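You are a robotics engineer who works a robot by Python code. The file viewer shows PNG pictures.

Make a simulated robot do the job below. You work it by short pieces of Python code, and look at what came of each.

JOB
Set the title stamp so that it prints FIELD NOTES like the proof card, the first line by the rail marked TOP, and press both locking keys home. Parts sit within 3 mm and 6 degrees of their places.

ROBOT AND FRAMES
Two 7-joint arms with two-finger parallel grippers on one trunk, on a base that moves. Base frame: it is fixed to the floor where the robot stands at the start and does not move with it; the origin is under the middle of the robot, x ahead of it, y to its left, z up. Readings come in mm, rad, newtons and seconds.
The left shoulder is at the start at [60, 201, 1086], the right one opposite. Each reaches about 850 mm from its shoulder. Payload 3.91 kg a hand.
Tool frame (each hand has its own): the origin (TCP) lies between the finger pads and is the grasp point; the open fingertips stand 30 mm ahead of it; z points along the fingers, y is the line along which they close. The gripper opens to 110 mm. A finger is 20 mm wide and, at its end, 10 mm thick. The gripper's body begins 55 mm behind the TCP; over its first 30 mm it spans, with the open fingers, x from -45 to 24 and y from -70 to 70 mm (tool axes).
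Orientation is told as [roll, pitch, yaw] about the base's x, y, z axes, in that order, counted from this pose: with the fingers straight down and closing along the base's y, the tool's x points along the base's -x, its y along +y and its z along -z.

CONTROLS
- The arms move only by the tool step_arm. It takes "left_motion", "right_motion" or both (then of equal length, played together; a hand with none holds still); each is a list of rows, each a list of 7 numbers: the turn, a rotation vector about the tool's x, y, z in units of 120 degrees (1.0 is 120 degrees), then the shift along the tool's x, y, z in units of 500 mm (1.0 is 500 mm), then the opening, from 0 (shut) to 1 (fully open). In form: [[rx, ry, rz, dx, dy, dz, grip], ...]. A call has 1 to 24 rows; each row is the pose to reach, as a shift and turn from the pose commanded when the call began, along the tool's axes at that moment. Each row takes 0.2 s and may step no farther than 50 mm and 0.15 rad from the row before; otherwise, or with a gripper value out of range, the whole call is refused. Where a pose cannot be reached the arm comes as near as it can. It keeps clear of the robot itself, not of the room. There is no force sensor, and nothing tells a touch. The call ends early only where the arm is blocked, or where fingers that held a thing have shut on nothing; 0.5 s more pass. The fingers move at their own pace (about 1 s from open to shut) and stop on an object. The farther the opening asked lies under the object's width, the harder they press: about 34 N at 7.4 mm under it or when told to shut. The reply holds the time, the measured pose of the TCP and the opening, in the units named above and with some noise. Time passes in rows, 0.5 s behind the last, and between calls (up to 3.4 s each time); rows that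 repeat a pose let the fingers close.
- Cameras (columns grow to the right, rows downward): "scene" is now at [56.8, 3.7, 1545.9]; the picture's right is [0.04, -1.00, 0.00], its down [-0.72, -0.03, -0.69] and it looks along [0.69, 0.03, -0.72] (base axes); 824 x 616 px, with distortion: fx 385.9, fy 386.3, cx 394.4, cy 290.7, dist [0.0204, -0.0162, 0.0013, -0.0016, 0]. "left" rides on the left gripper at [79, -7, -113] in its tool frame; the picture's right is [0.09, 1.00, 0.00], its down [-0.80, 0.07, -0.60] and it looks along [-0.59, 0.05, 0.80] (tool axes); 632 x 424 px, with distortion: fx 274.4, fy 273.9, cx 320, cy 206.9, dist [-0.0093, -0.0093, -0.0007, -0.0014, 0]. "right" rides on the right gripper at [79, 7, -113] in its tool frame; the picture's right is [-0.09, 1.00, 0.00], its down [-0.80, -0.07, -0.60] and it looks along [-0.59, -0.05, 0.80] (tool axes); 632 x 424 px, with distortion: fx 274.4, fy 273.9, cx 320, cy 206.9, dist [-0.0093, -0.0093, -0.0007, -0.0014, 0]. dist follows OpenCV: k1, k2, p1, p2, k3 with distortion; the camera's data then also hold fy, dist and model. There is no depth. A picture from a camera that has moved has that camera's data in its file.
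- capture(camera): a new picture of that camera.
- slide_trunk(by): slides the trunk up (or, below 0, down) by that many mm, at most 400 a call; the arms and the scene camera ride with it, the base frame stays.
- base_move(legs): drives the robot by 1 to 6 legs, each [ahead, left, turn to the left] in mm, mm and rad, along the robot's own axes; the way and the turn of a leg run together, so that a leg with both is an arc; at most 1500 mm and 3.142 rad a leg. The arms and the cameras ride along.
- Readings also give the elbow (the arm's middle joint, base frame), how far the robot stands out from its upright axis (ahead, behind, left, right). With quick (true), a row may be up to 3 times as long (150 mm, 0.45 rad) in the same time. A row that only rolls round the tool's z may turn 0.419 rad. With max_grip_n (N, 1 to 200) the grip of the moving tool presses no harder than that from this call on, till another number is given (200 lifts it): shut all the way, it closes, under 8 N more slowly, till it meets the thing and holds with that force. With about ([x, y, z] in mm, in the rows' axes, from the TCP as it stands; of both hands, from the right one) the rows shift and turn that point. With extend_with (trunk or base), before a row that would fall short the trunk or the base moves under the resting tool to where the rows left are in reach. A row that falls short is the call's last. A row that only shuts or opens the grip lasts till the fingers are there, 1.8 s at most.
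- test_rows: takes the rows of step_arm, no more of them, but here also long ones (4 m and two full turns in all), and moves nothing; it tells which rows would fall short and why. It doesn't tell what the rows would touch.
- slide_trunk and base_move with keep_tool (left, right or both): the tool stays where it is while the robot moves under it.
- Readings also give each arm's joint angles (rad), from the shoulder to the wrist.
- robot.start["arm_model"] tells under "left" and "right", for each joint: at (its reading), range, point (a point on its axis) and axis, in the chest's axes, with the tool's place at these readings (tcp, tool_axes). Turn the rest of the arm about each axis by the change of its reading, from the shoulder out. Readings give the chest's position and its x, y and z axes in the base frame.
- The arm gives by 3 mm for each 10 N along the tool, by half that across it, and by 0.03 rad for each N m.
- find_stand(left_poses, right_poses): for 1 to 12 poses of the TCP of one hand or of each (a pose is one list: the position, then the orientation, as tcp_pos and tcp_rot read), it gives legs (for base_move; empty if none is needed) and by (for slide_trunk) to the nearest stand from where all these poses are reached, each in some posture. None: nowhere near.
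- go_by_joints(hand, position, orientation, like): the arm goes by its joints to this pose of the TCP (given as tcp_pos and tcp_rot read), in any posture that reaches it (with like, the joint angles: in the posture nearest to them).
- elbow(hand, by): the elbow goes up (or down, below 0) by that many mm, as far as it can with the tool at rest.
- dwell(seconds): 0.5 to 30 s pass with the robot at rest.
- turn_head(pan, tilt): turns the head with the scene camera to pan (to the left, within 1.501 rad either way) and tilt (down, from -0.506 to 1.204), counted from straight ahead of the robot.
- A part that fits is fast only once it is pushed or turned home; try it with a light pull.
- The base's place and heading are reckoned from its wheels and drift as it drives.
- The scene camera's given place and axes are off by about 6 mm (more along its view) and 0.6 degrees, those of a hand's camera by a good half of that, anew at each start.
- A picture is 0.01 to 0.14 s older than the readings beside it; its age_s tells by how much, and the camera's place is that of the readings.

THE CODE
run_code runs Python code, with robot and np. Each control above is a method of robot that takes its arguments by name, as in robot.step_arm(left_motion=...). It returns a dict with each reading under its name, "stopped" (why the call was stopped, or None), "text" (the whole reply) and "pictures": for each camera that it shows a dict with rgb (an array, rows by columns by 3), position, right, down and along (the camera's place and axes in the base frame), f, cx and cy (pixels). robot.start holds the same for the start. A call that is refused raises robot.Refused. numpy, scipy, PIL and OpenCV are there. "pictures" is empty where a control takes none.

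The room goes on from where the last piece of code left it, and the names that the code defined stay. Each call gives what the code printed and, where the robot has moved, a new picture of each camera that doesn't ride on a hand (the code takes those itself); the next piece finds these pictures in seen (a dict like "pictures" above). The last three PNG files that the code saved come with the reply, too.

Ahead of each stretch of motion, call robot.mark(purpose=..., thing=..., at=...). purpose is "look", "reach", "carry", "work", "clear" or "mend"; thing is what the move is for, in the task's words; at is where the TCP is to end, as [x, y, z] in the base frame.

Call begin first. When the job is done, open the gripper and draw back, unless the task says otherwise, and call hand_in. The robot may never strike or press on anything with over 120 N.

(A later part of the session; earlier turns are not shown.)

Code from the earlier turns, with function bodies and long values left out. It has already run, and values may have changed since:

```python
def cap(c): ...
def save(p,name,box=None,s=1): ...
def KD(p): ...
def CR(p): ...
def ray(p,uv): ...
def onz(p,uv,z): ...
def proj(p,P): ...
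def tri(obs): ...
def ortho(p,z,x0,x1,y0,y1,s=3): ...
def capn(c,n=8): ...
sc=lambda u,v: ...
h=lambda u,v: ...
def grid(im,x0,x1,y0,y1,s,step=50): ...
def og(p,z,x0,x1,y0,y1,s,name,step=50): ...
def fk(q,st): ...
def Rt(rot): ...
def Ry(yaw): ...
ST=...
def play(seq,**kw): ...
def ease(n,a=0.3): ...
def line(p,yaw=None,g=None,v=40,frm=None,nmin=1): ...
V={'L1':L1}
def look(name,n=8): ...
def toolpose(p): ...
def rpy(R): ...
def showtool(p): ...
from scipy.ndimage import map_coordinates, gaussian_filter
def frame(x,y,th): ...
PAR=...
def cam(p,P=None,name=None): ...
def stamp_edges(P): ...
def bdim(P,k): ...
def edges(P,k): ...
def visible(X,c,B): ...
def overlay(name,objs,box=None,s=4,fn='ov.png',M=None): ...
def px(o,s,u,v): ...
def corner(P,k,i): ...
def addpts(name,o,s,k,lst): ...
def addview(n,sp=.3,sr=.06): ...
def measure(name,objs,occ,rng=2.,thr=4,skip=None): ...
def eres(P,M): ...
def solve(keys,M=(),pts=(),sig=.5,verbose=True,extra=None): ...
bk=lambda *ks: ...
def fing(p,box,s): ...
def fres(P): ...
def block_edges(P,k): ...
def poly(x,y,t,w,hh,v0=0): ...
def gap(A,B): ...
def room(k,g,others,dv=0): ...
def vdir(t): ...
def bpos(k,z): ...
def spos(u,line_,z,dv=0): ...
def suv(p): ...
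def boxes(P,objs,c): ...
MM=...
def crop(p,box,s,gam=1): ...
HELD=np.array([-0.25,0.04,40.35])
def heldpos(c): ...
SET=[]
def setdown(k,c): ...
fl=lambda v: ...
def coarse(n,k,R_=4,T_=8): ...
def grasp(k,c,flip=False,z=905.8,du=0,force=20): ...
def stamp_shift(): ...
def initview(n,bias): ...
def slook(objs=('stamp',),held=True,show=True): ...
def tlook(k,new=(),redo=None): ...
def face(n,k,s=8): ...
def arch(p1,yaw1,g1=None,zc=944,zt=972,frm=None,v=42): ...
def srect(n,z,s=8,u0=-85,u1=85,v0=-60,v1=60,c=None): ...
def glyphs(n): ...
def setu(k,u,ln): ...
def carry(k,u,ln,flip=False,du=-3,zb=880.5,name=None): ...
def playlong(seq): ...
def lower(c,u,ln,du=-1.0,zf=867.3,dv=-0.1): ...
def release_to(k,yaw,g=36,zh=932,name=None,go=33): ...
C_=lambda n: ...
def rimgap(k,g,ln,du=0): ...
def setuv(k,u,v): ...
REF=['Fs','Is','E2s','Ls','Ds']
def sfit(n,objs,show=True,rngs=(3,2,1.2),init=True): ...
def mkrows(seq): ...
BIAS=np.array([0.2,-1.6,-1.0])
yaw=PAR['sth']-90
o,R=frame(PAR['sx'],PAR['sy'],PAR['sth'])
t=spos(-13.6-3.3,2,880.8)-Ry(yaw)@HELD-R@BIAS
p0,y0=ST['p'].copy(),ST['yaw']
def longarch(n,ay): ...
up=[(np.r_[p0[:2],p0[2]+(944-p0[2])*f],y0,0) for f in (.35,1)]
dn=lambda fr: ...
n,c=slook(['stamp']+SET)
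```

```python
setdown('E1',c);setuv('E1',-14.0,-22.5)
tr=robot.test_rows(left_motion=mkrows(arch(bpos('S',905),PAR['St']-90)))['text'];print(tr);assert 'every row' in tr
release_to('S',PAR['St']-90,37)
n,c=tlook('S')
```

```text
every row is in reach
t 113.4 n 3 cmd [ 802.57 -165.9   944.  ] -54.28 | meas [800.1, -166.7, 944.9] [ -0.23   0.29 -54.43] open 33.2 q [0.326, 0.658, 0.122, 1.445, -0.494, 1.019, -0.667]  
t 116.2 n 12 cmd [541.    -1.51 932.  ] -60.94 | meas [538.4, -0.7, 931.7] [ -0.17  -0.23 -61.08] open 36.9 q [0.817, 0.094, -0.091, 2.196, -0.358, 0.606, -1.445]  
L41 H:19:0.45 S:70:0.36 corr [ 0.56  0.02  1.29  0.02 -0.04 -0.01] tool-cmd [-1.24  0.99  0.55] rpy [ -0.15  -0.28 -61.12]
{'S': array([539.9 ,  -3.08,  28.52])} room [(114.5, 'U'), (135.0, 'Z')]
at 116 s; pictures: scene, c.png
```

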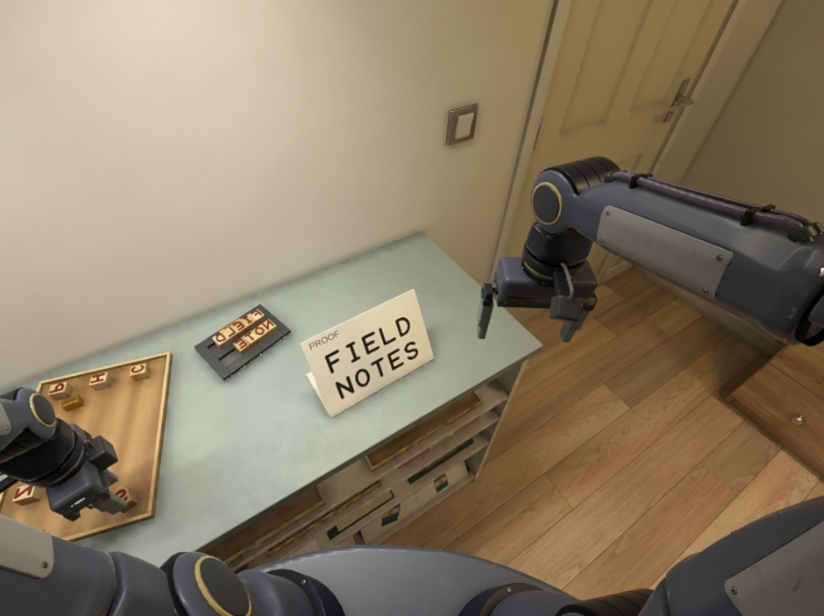

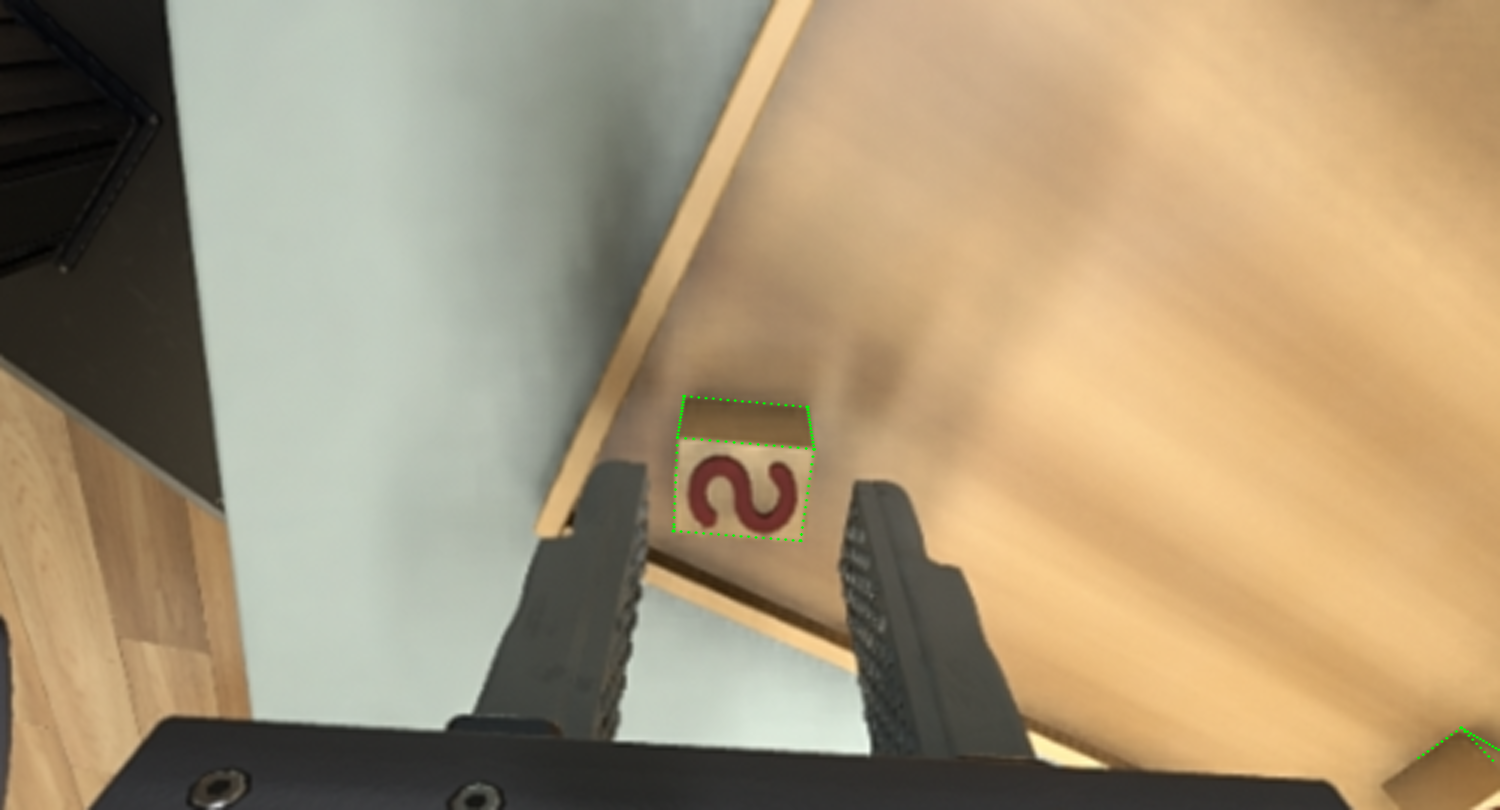

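```python
grasp('S',c)
BIAS=np.array([0.1,-1.2,-0.9])
n,c=carry('S',-35.8,2,du=-3.3);glyphs(n)
```

```text
t 118.4 n 4 cmd [540.77  -3.77 905.53] -61.48 | meas [537.8, -4.4, 905.8] [ -0.06   0.29 -61.48] open 27.1 q [0.806, 0.175, -0.11, 2.218, -0.415, 0.506, -1.389]  
L42 S:49:0.27 held [ 1.59  0.02 40.07] rpy [ -0.02   0.27 -61.59]
stamp shift [0 0] 0.67
t 121.8 n 15 cmd [ 789.13 -146.27  921.47] -54.28 | meas [786.1, -147.4, 919.5] [ -0.11   0.06 -54.32] open 27.1 q [0.379, 0.654, 0.112, 1.517, -0.506, 0.932, -0.689]  
L43 edges 191 rms 0.35 corr [-0.02 -1.05  0.72  0.02 -0.11 -0.09] tool-cmd(uvz) [ 1.12 -1.28 -1.72] rpy [  0.01  -0.   -54.45] held uvz [-38.07 -22.48 879.68]
L43 [(-33.12, 22.75, 15.875, 21.625), (10.5, -21.75, 14.125, 20.375), (-11.06, -22.5, 14.25, 21.125), (-30.06, -21.44, 16.5, 22.75)]
at 122 s; pictures: scene, c.png
```

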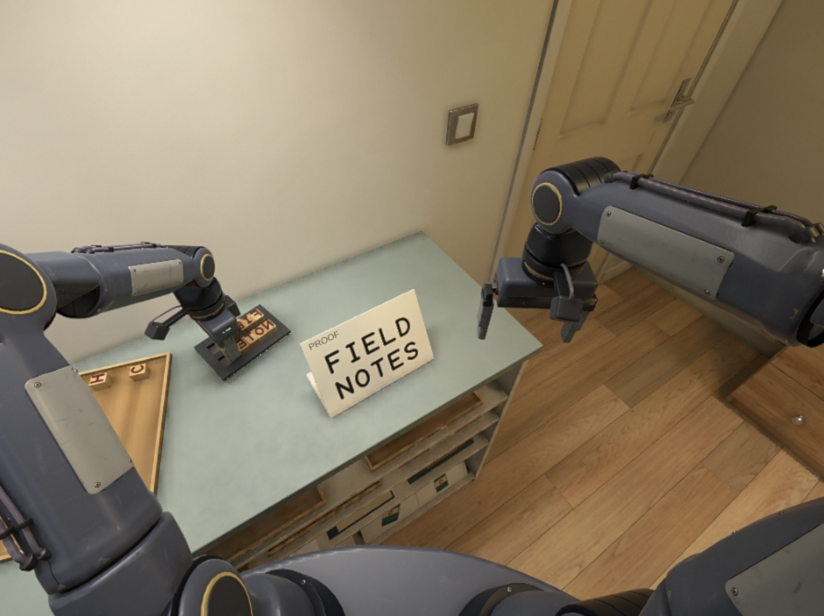

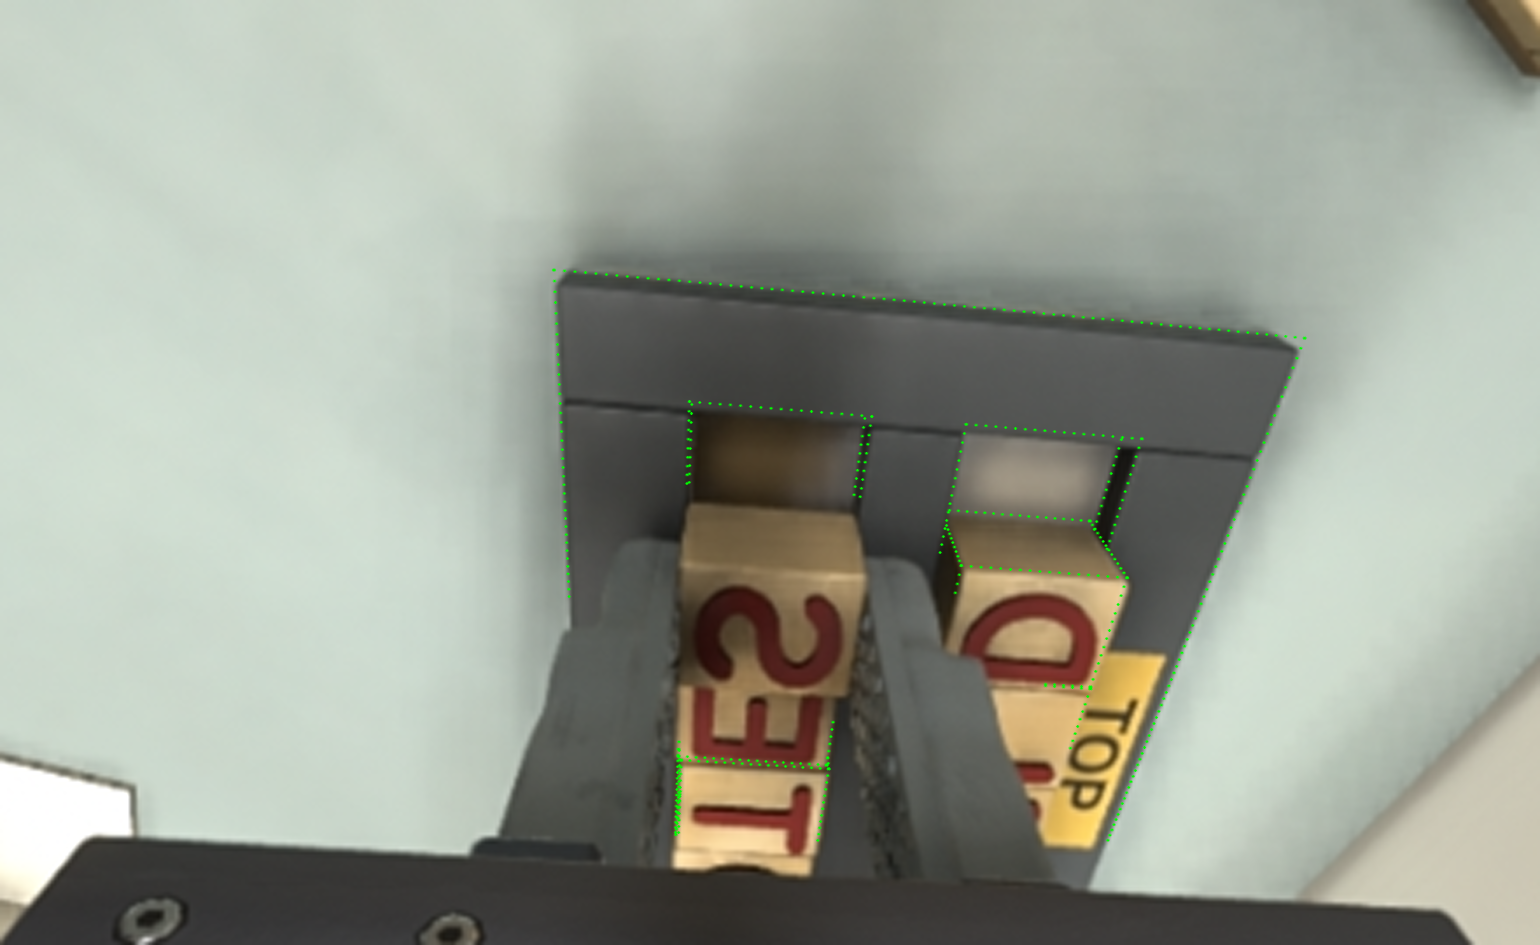

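```python
def seams(n,occ,rng):
    p=V[n];c=cam(p,PAR,n);B=boxes(PAR,occ,c);E=stamp_edges(PAR);out=[];g=p['sm'].mean(2);ts=np.arange(-rng-1,rng+1.01,.1)
    for ei in (1,3):
        a,b=E[ei];va,vb=suv(a)[1],suv(b)[1]
        for v in np.r_[np.arange(-55,-39,1.),np.arange(-5.5,6,1.),np.arange(40,56,1.)]:
            f=(v-va)/(vb-va);x=a+(b-a)*f
            if not visible(x[None]+[0,0,.3],c,B)[0]: continue
            u,u2=proj(c,[x,x+(b-a)*.01]);t=(u2-u)/np.linalg.norm(u2-u);nn=np.array([-t[1],t[0]]);G=u+ts[:,None]*nn
            pr=map_coordinates(g,[G[:,1],G[:,0]],order=3,prefilter=False);i=pr.argmin()
            if 4<i<len(ts)-5 and min(pr[:i].max(),pr[i:].max())-pr[i]>4: out.append((ei,f,u+ts[i]*nn,nn))
    return [(n,'stamp')+tuple(np.array([o[j] for o in out]) for j in range(4))] if out else []
def sfit(n,objs,show=True,rngs=(3,2,1.2),init=True):
    p=V[n];ks=addview(n,.9,.1);o,R=frame(PAR['sx'],PAR['sy'],PAR['sth'])
    if init: initview(n,R@BIAS)
    cu=suv(p['position']);bad={17:cu[0]>82,19:cu[0]<-82,16:cu[1]>57,18:cu[1]<-57}
    for rng in rngs:
        M=measure(n,['stamp']+REF,list(objs),rng,skip=lambda k,e:(k!='stamp' and e>3) or bad.get(e,False));M+=seams(n,list(objs),rng+1);solve(ks,M,verbose=False)
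    MM[n]=M;c=cam(p,PAR,n);e=np.concatenate(eres(PAR,M))
    print(n,'edges',len(e),'rms %.2f'%np.sqrt(np.mean(e**2)),'corr',np.array([PAR[k] for k in ks]),'tool-cmd(uvz)',suv(c['tp'])-suv(p['cmd'][0]),'rpy',rpy(c['tR']),'held uvz',suv(heldpos(c)))
    if show: overlay(n,list(objs),(100,0,540,270),3.5,'c.png')
    return n,c
n,c=sfit('L43',['stamp']+SET);glyphs(n)
```

```text
L43 edges 191 rms 0.36 corr [-0.77  0.18  0.71  0.03 -0.02  0.02] tool-cmd(uvz) [-0.32 -1.17 -1.73] rpy [ -0.05   0.06 -54.34] held uvz [-39.56 -22.43 879.67]
L43 [(-34.75, 22.75, 15.875, 21.625), (8.94, -21.62, 14.0, 20.375), (-12.5, -22.38, 14.375, 21.125), (-31.56, -21.31, 16.25, 22.75)]
at 122 s; pictures: c.png
```

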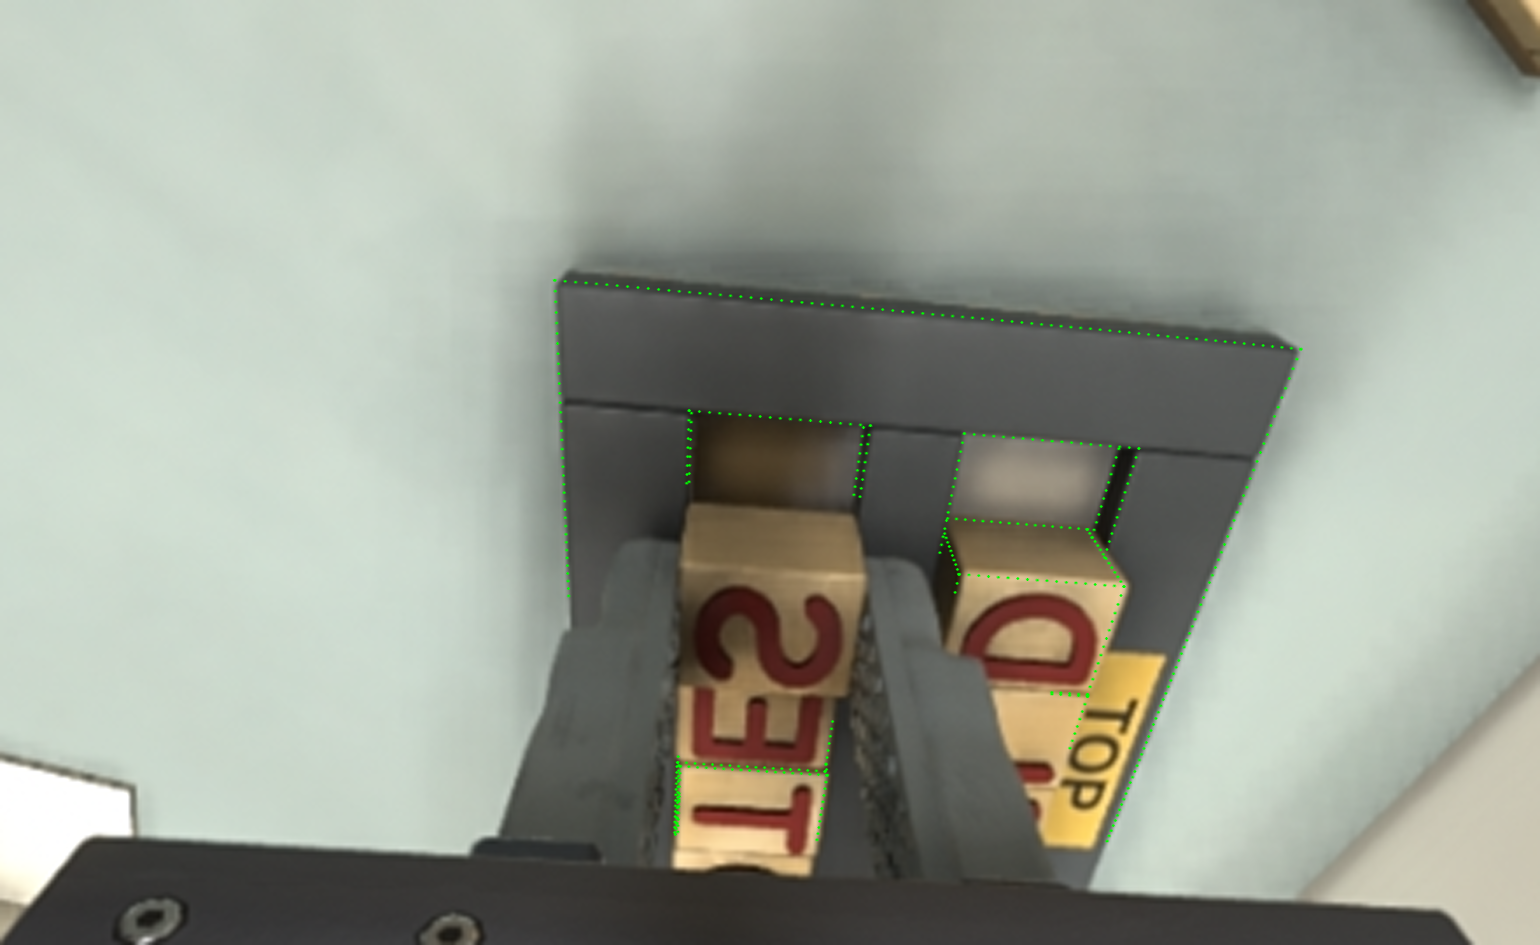

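```python
play(lower(c,-35.0,2,du=-2.8,dv=0))
n,c=slook(['stamp']+SET);glyphs(n)
```

```text
t 123.1 n 5 cmd [ 791.8  -149.97  909.1 ] -54.28 | meas [790.3, -150.0, 909.4] [ -0.06  -0.06 -54.32] open 27.1 q [0.377, 0.682, 0.106, 1.51, -0.513, 0.911, -0.682]  
L44 edges 207 rms 0.38 corr [ 0.11  1.39 -0.11  0.04  0.01  0.02] tool-cmd(uvz) [-1.28 -0.55 -0.56] rpy [ -0.19  -0.09 -54.42] held uvz [-35.86 -21.88 868.47]
L44 [(-34.69, 23.0, 16.5, 21.625), (9.31, -21.38, 14.0, 20.875), (-12.25, -22.38, 15.625, 21.375), (-34.62, -19.06, 15.125, 16.5)]
at 123 s; pictures: scene, c.png
```

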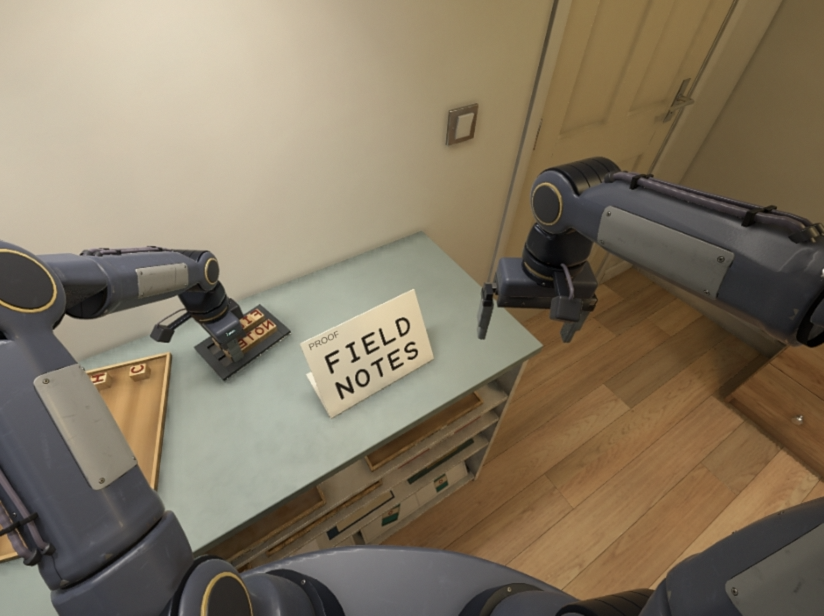

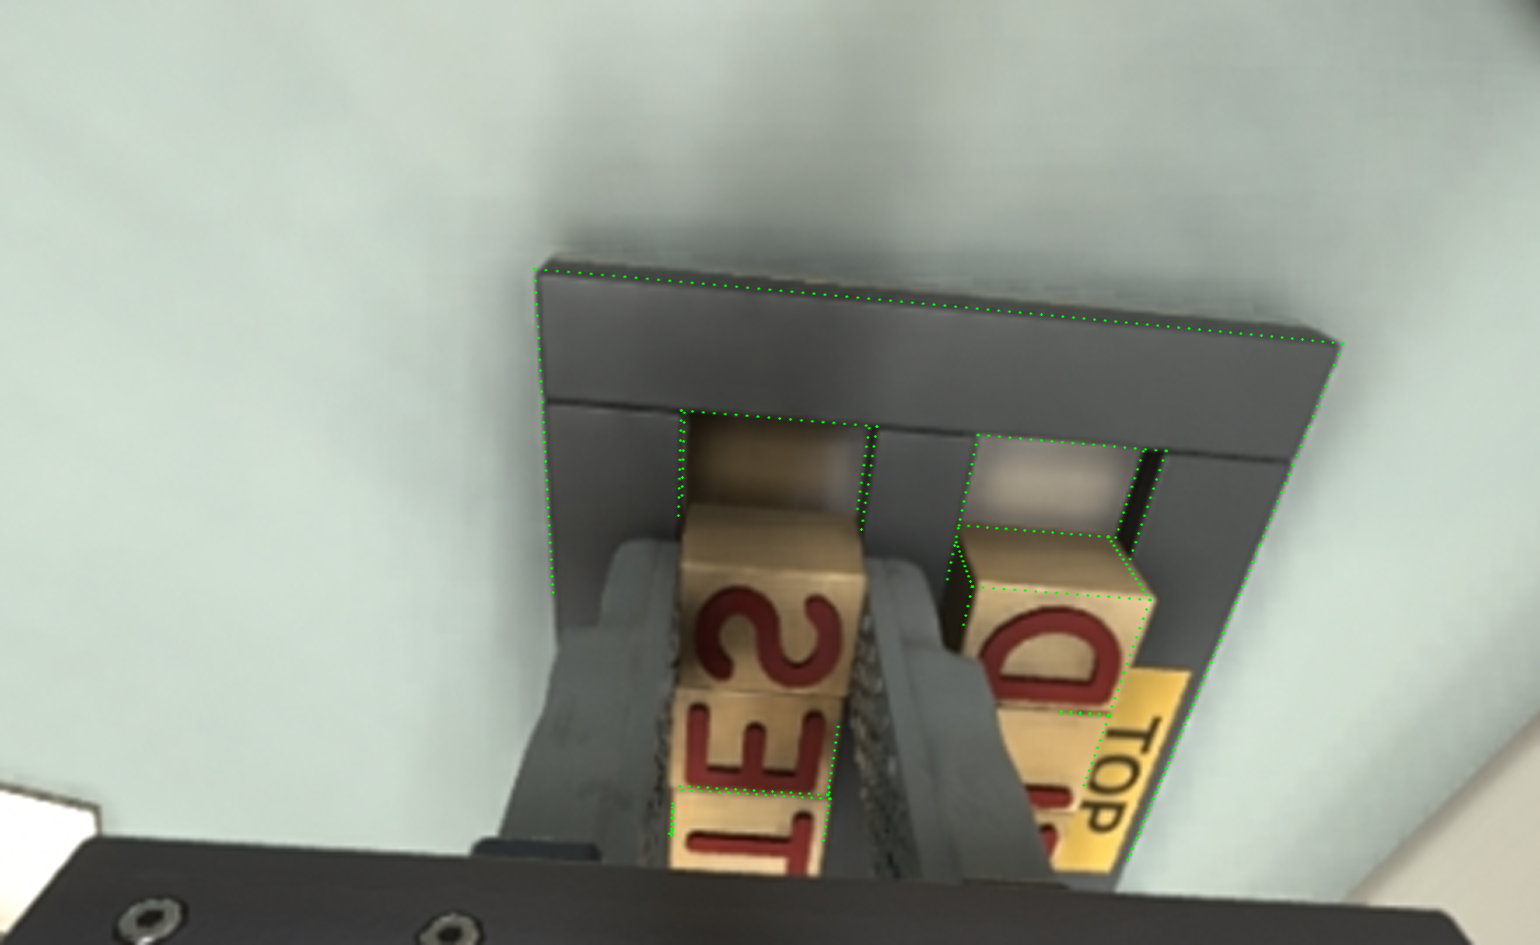

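```python
setdown('S',c);setuv('S',-35.5,-21.9);setuv('E1',-13.4,-22.5);setuv('D',-35.4,22.3);setuv('L',-13.4,22.2)
release_to('K1',PAR['K1t']-90,37,name='first locking key')
n,c=tlook('K1')
save(crop(V[n],(270,110,370,200),10,.8),'a.png')
```

```text
t 124.6 n 3 cmd [ 791.8  -149.97  944.  ] -54.28 | meas [791.0, -150.6, 943.0] [ -0.17  -0.11 -54.49] open 33.1 q [0.361, 0.623, 0.12, 1.492, -0.49, 0.99, -0.696]  
t 127.5 n 12 cmd [739.53 138.27 932.  ] 16.06 | meas [737.6, 138.5, 932.0] [ 0.06  0.06 15.7 ] open 37.3 q [0.784, 0.632, -0.148, 1.203, -0.152, 1.042, -0.302]  
L45 P:34:0.40 H:27:0.38 C:81:0.30 K1:60:0.41 K2:70:0.48 corr [ 1.26 -0.45  0.05  0.02 -0.01  0.03] tool-cmd [-0.5   0.66 -1.47] rpy [ 0.08  0.14 15.74]
{'K1': array([739.55, 138.43, 106.79])} room [(16.8, 'P'), (7.0, 'H')]
at 128 s; pictures: scene, c.png, a.png
```

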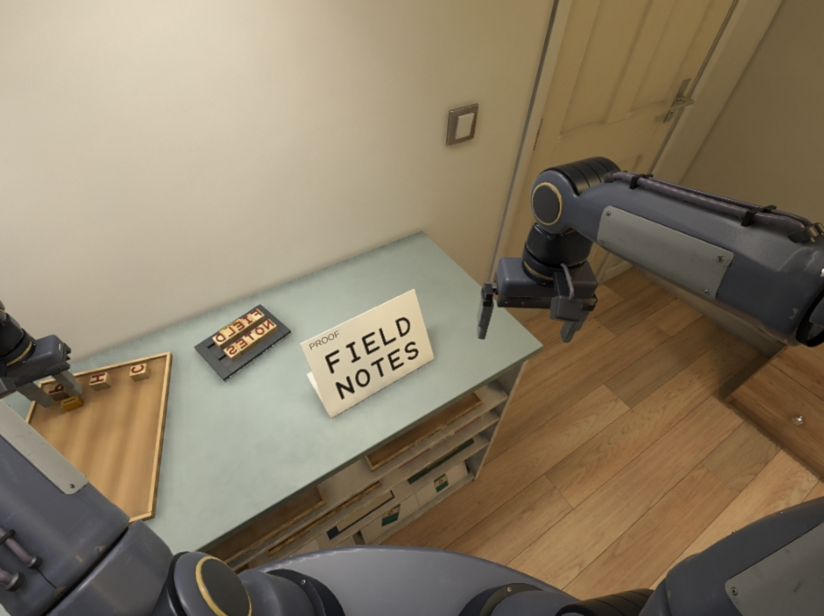

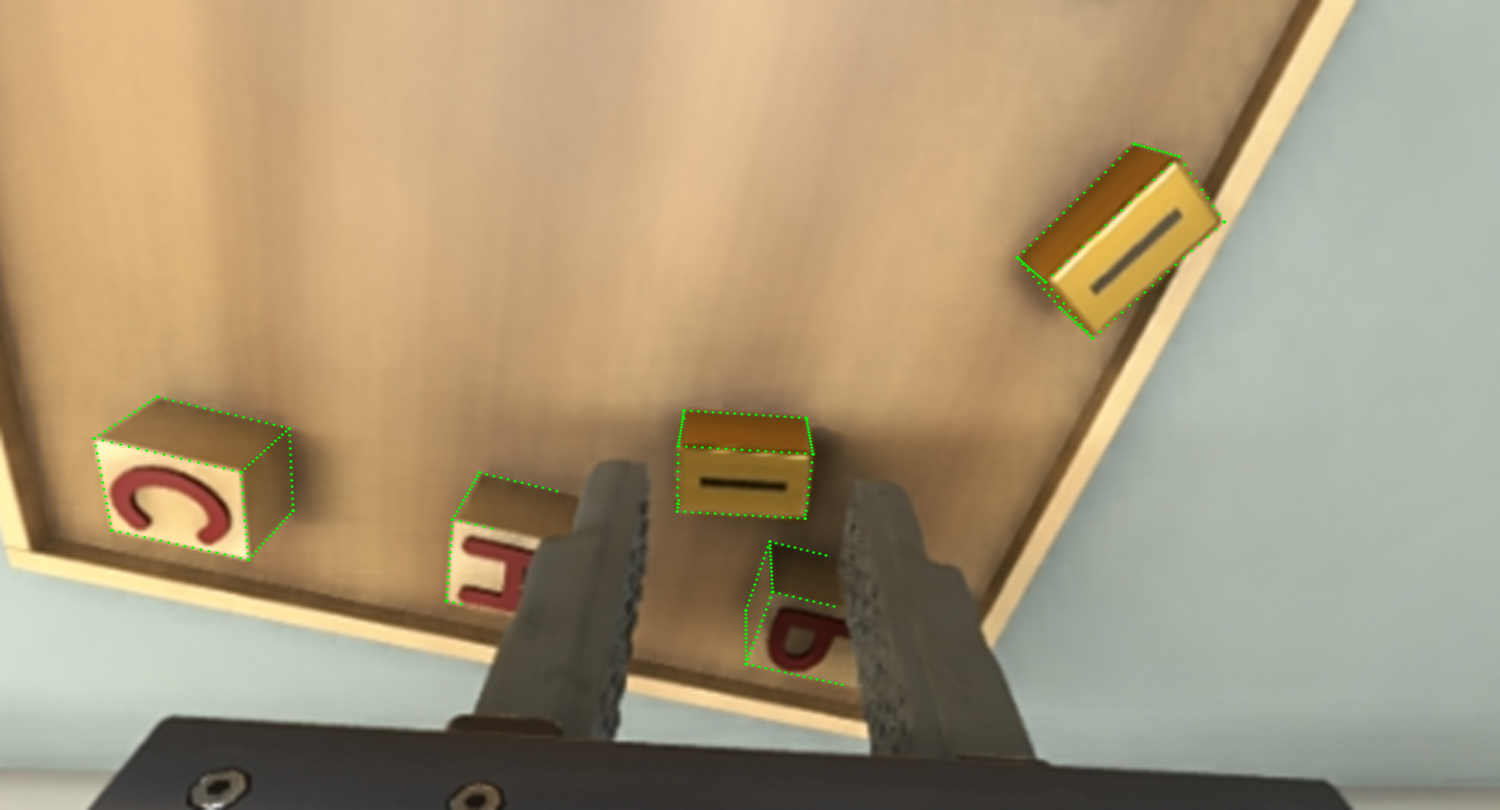

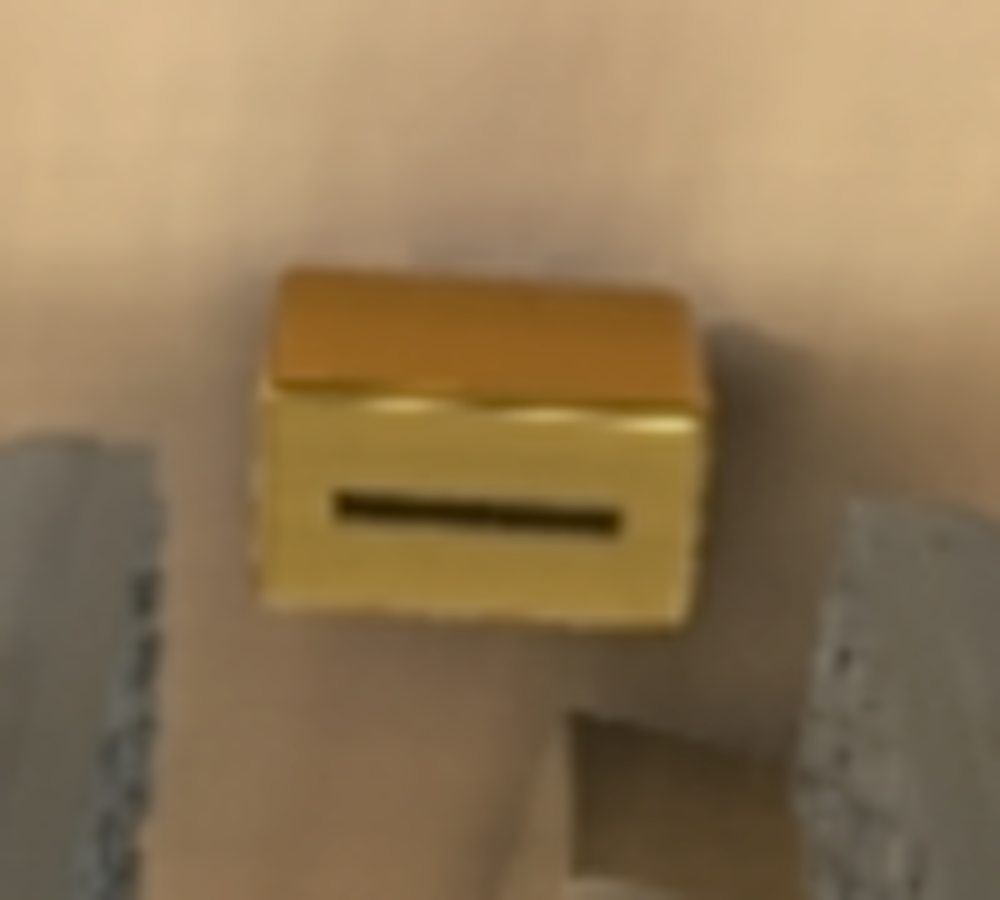

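```python
grasp('K1',c,z=906.8,du=-3.5,force=34)
BIAS=np.array([-0.3,-1.2,-1.2])
n,c=carry('K1',-55.3,1,du=-1.8,zb=880,name='first locking key');glyphs(n)
```

```text
t 129.2 n 4 cmd [736.55 136.96 907.53] 16.79 | meas [734.7, 136.8, 905.6] [ 0.    0.34 16.79] open 26.5 q [0.792, 0.663, -0.154, 1.232, -0.147, 0.984, -0.286]  
L46 P:19:0.49 H:32:0.53 C:90:0.36 K1:45:0.49 K2:81:0.35 held [-4.63  0.27 39.89] rpy [ 0.14  0.33 16.75]
stamp shift [0 0] 0.64
t 132.6 n 15 cmd [ 811.62 -100.76  921.09] -54.28 | meas [812.4, -101.6, 920.5] [ -0.17   0.17 -54.26] open 26.5 q [0.45, 0.696, 0.101, 1.374, -0.469, 0.995, -0.826]  
L47 edges 130 rms 0.26 corr [-0.78  0.14 -0.36  0.02  0.02 -0.08] tool-cmd(uvz) [ 0.37  0.34 -1.93] rpy [ -0.2    0.15 -54.37] held uvz [-56.54  23.81 879.26]
L47 [(-12.44, 22.0, 15.25, 20.125), (-34.31, 22.38, 15.5, 20.625), (-12.0, -27.56, 16.125, 12.0), (-35.06, -25.19, 15.75, 16.0)]
at 133 s; pictures: scene, c.png
```

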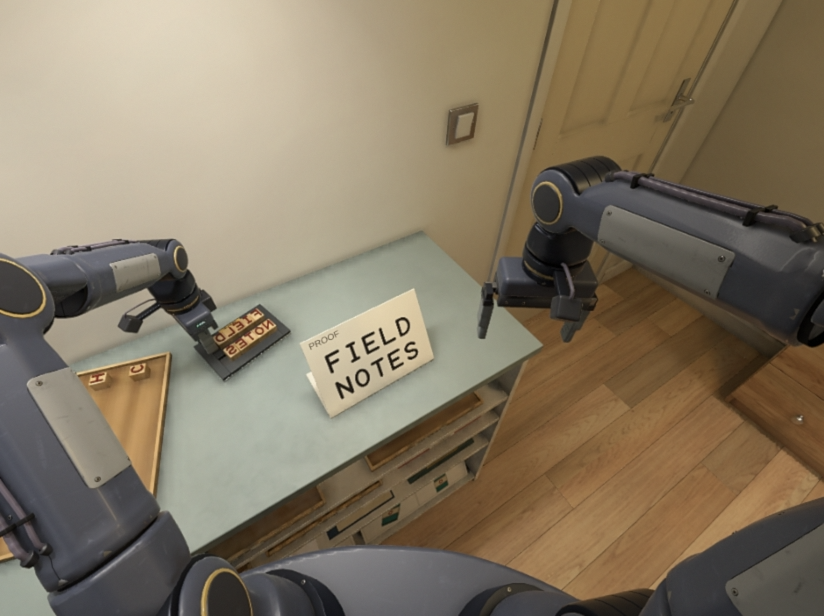

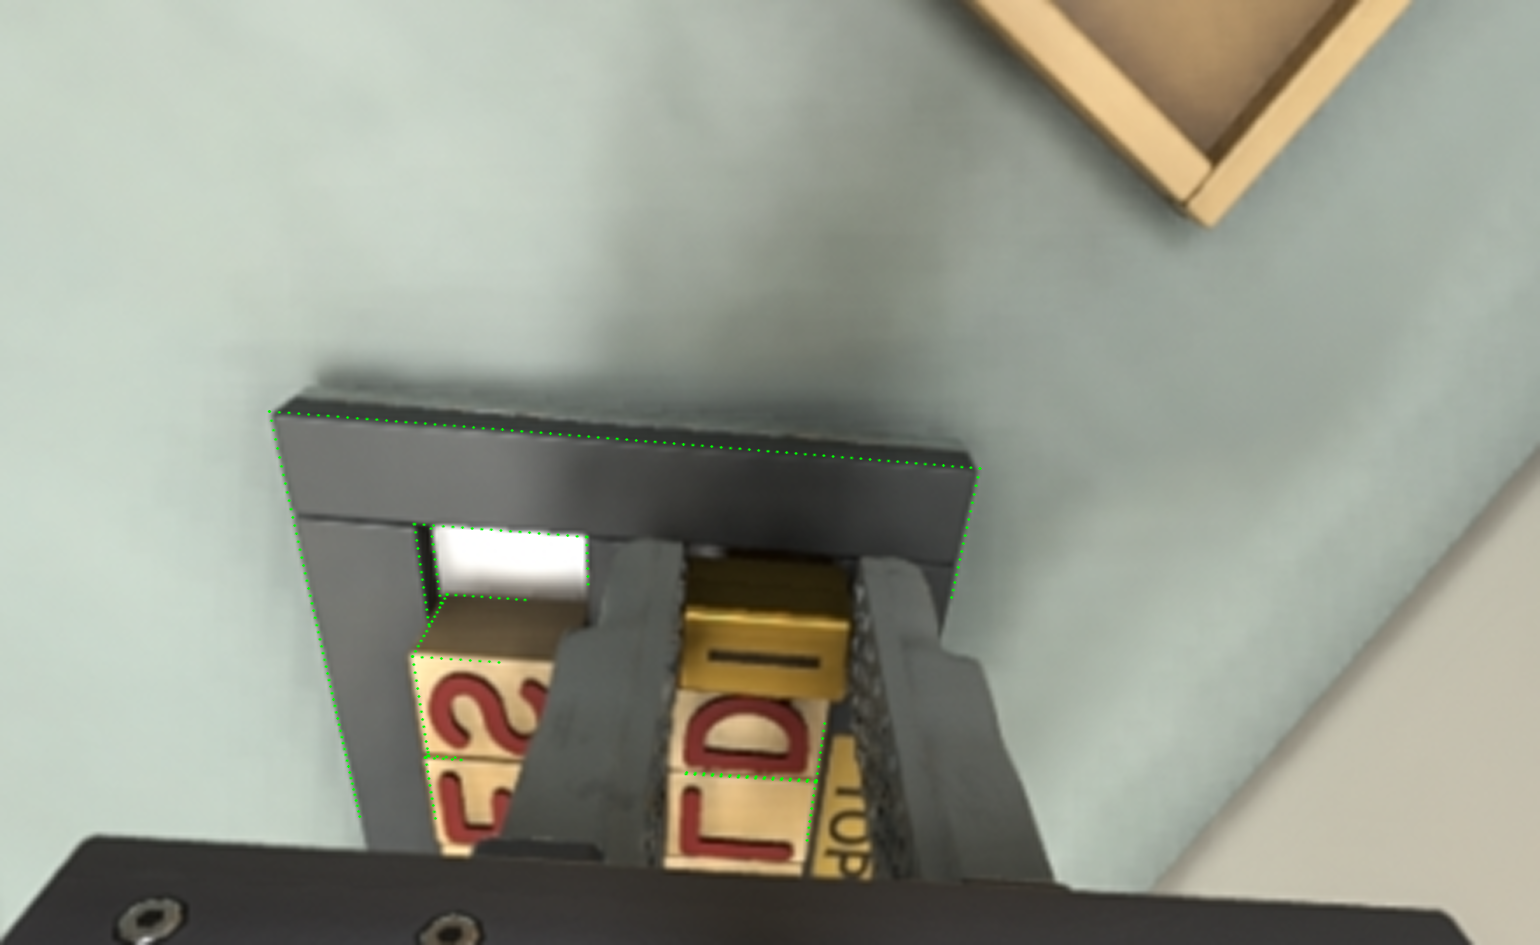

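```python
play(lower(c,-55.2,1,du=0,dv=0))
n,c=slook(['stamp']+SET);glyphs(n)
save(np.hstack([crop(V[k],(270,135,370,235),7,.7) for k in ('L47',n)]),'a.png')
```

```text
t 133.7 n 4 cmd [ 811.27 -102.67  909.13] -54.28 | meas [810.8, -102.7, 911.4] [  0.17  -0.11 -54.26] open 26.5 q [0.45, 0.705, 0.096, 1.386, -0.475, 0.967, -0.817]  
L48 edges 133 rms 0.29 corr [-0.92 -0.07 -1.24  0.06  0.   -0.06] tool-cmd(uvz) [-0.37 -0.03  2.24] rpy [  0.16  -0.09 -54.31] held uvz [-55.77  22.3  871.49]
L48 [(-34.5, 22.31, 16.375, 20.5), (-35.19, -25.88, 15.5, 14.875)]
at 134 s; pictures: scene, c.png, a.png
```

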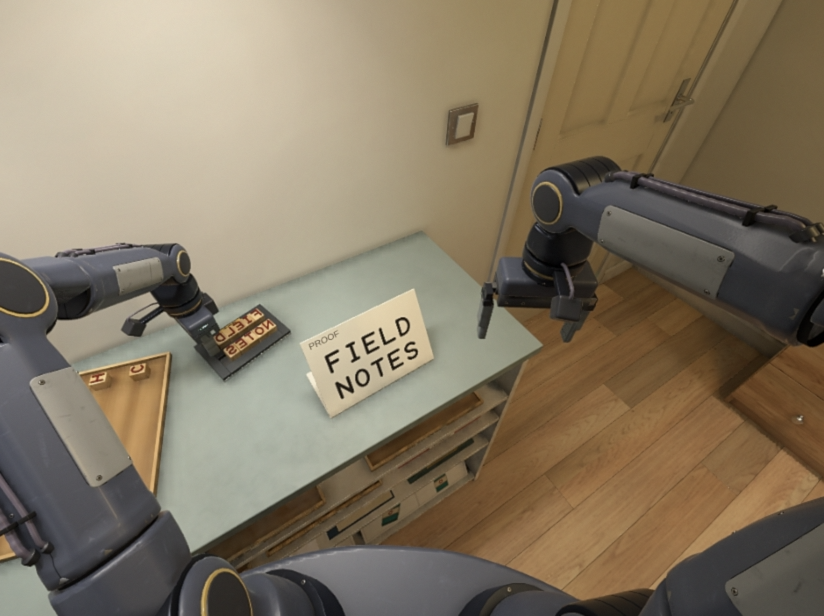

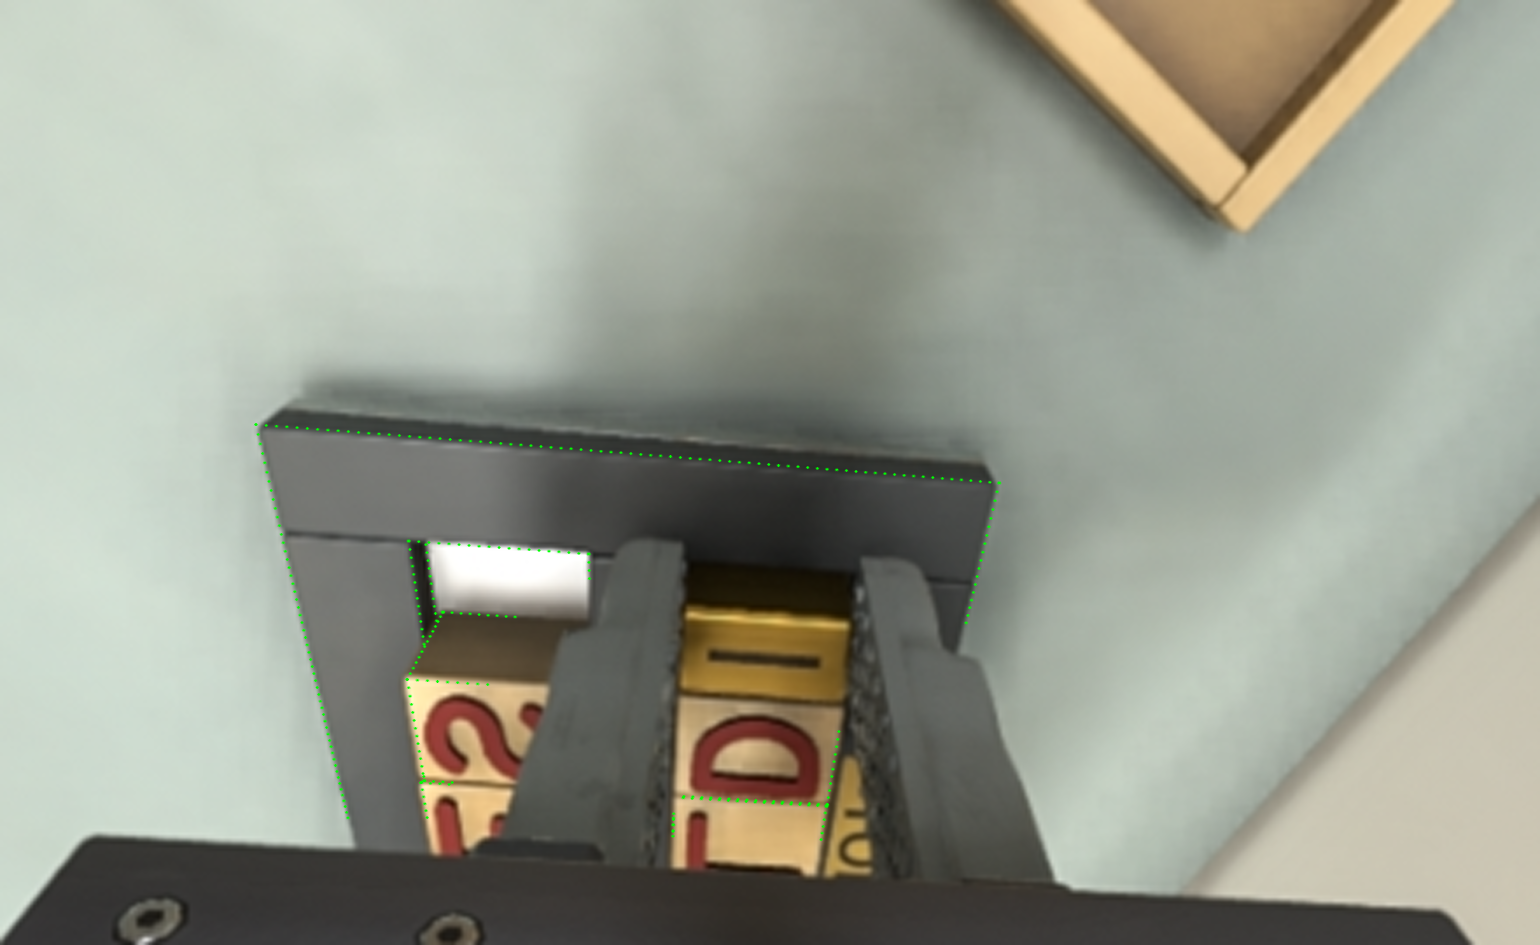

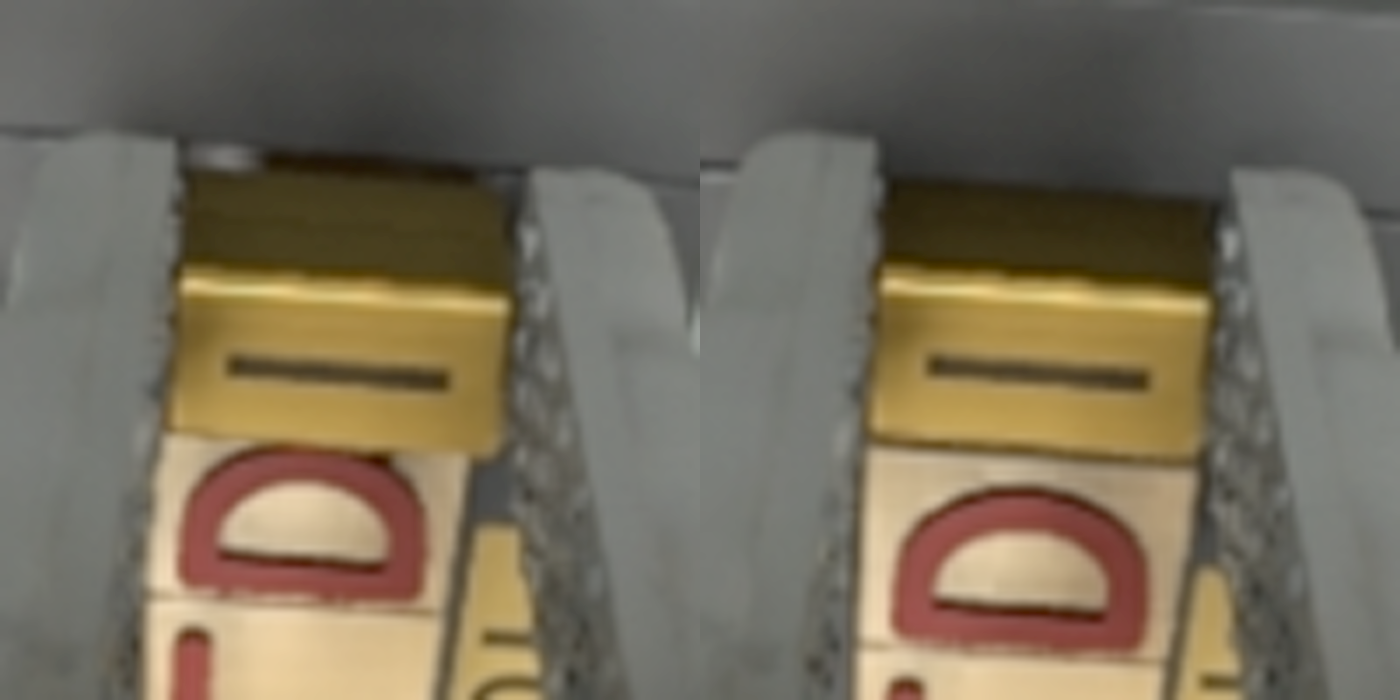

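```python
pn=ST['p'].copy();y=ST['yaw']
robot.mark(purpose='work',thing='first locking key',at=fl(pn-[0,0,2]))
play([(pn-[0,0,z],y,0) for z in (2,4,6)])
n,c=slook(['stamp']+SET);glyphs(n)
save(np.hstack([crop(V[k],(270,135,370,235),7,.7) for k in ('L48',n)]),'a.png')
```

```text
t 134.5 n 3 cmd [ 811.27 -102.67  903.13] -54.28 | meas [809.9, -103.2, 907.9] [  0.06  -0.11 -54.26] open 26.5 q [0.454, 0.717, 0.096, 1.382, -0.475, 0.96, -0.819]  
L49 edges 73 rms 0.30 corr [-1.7   2.32 -1.12  0.05  0.02 -0.04] tool-cmd(uvz) [-2.89  0.07  3.62] rpy [  0.05   0.01 -54.43] held uvz [-58.36  22.31 866.86]
L49 [(-37.69, 22.44, 15.75, 20.75), (-38.25, -25.94, 15.625, 15.0)]
at 135 s; pictures: scene, c.png, a.png
```

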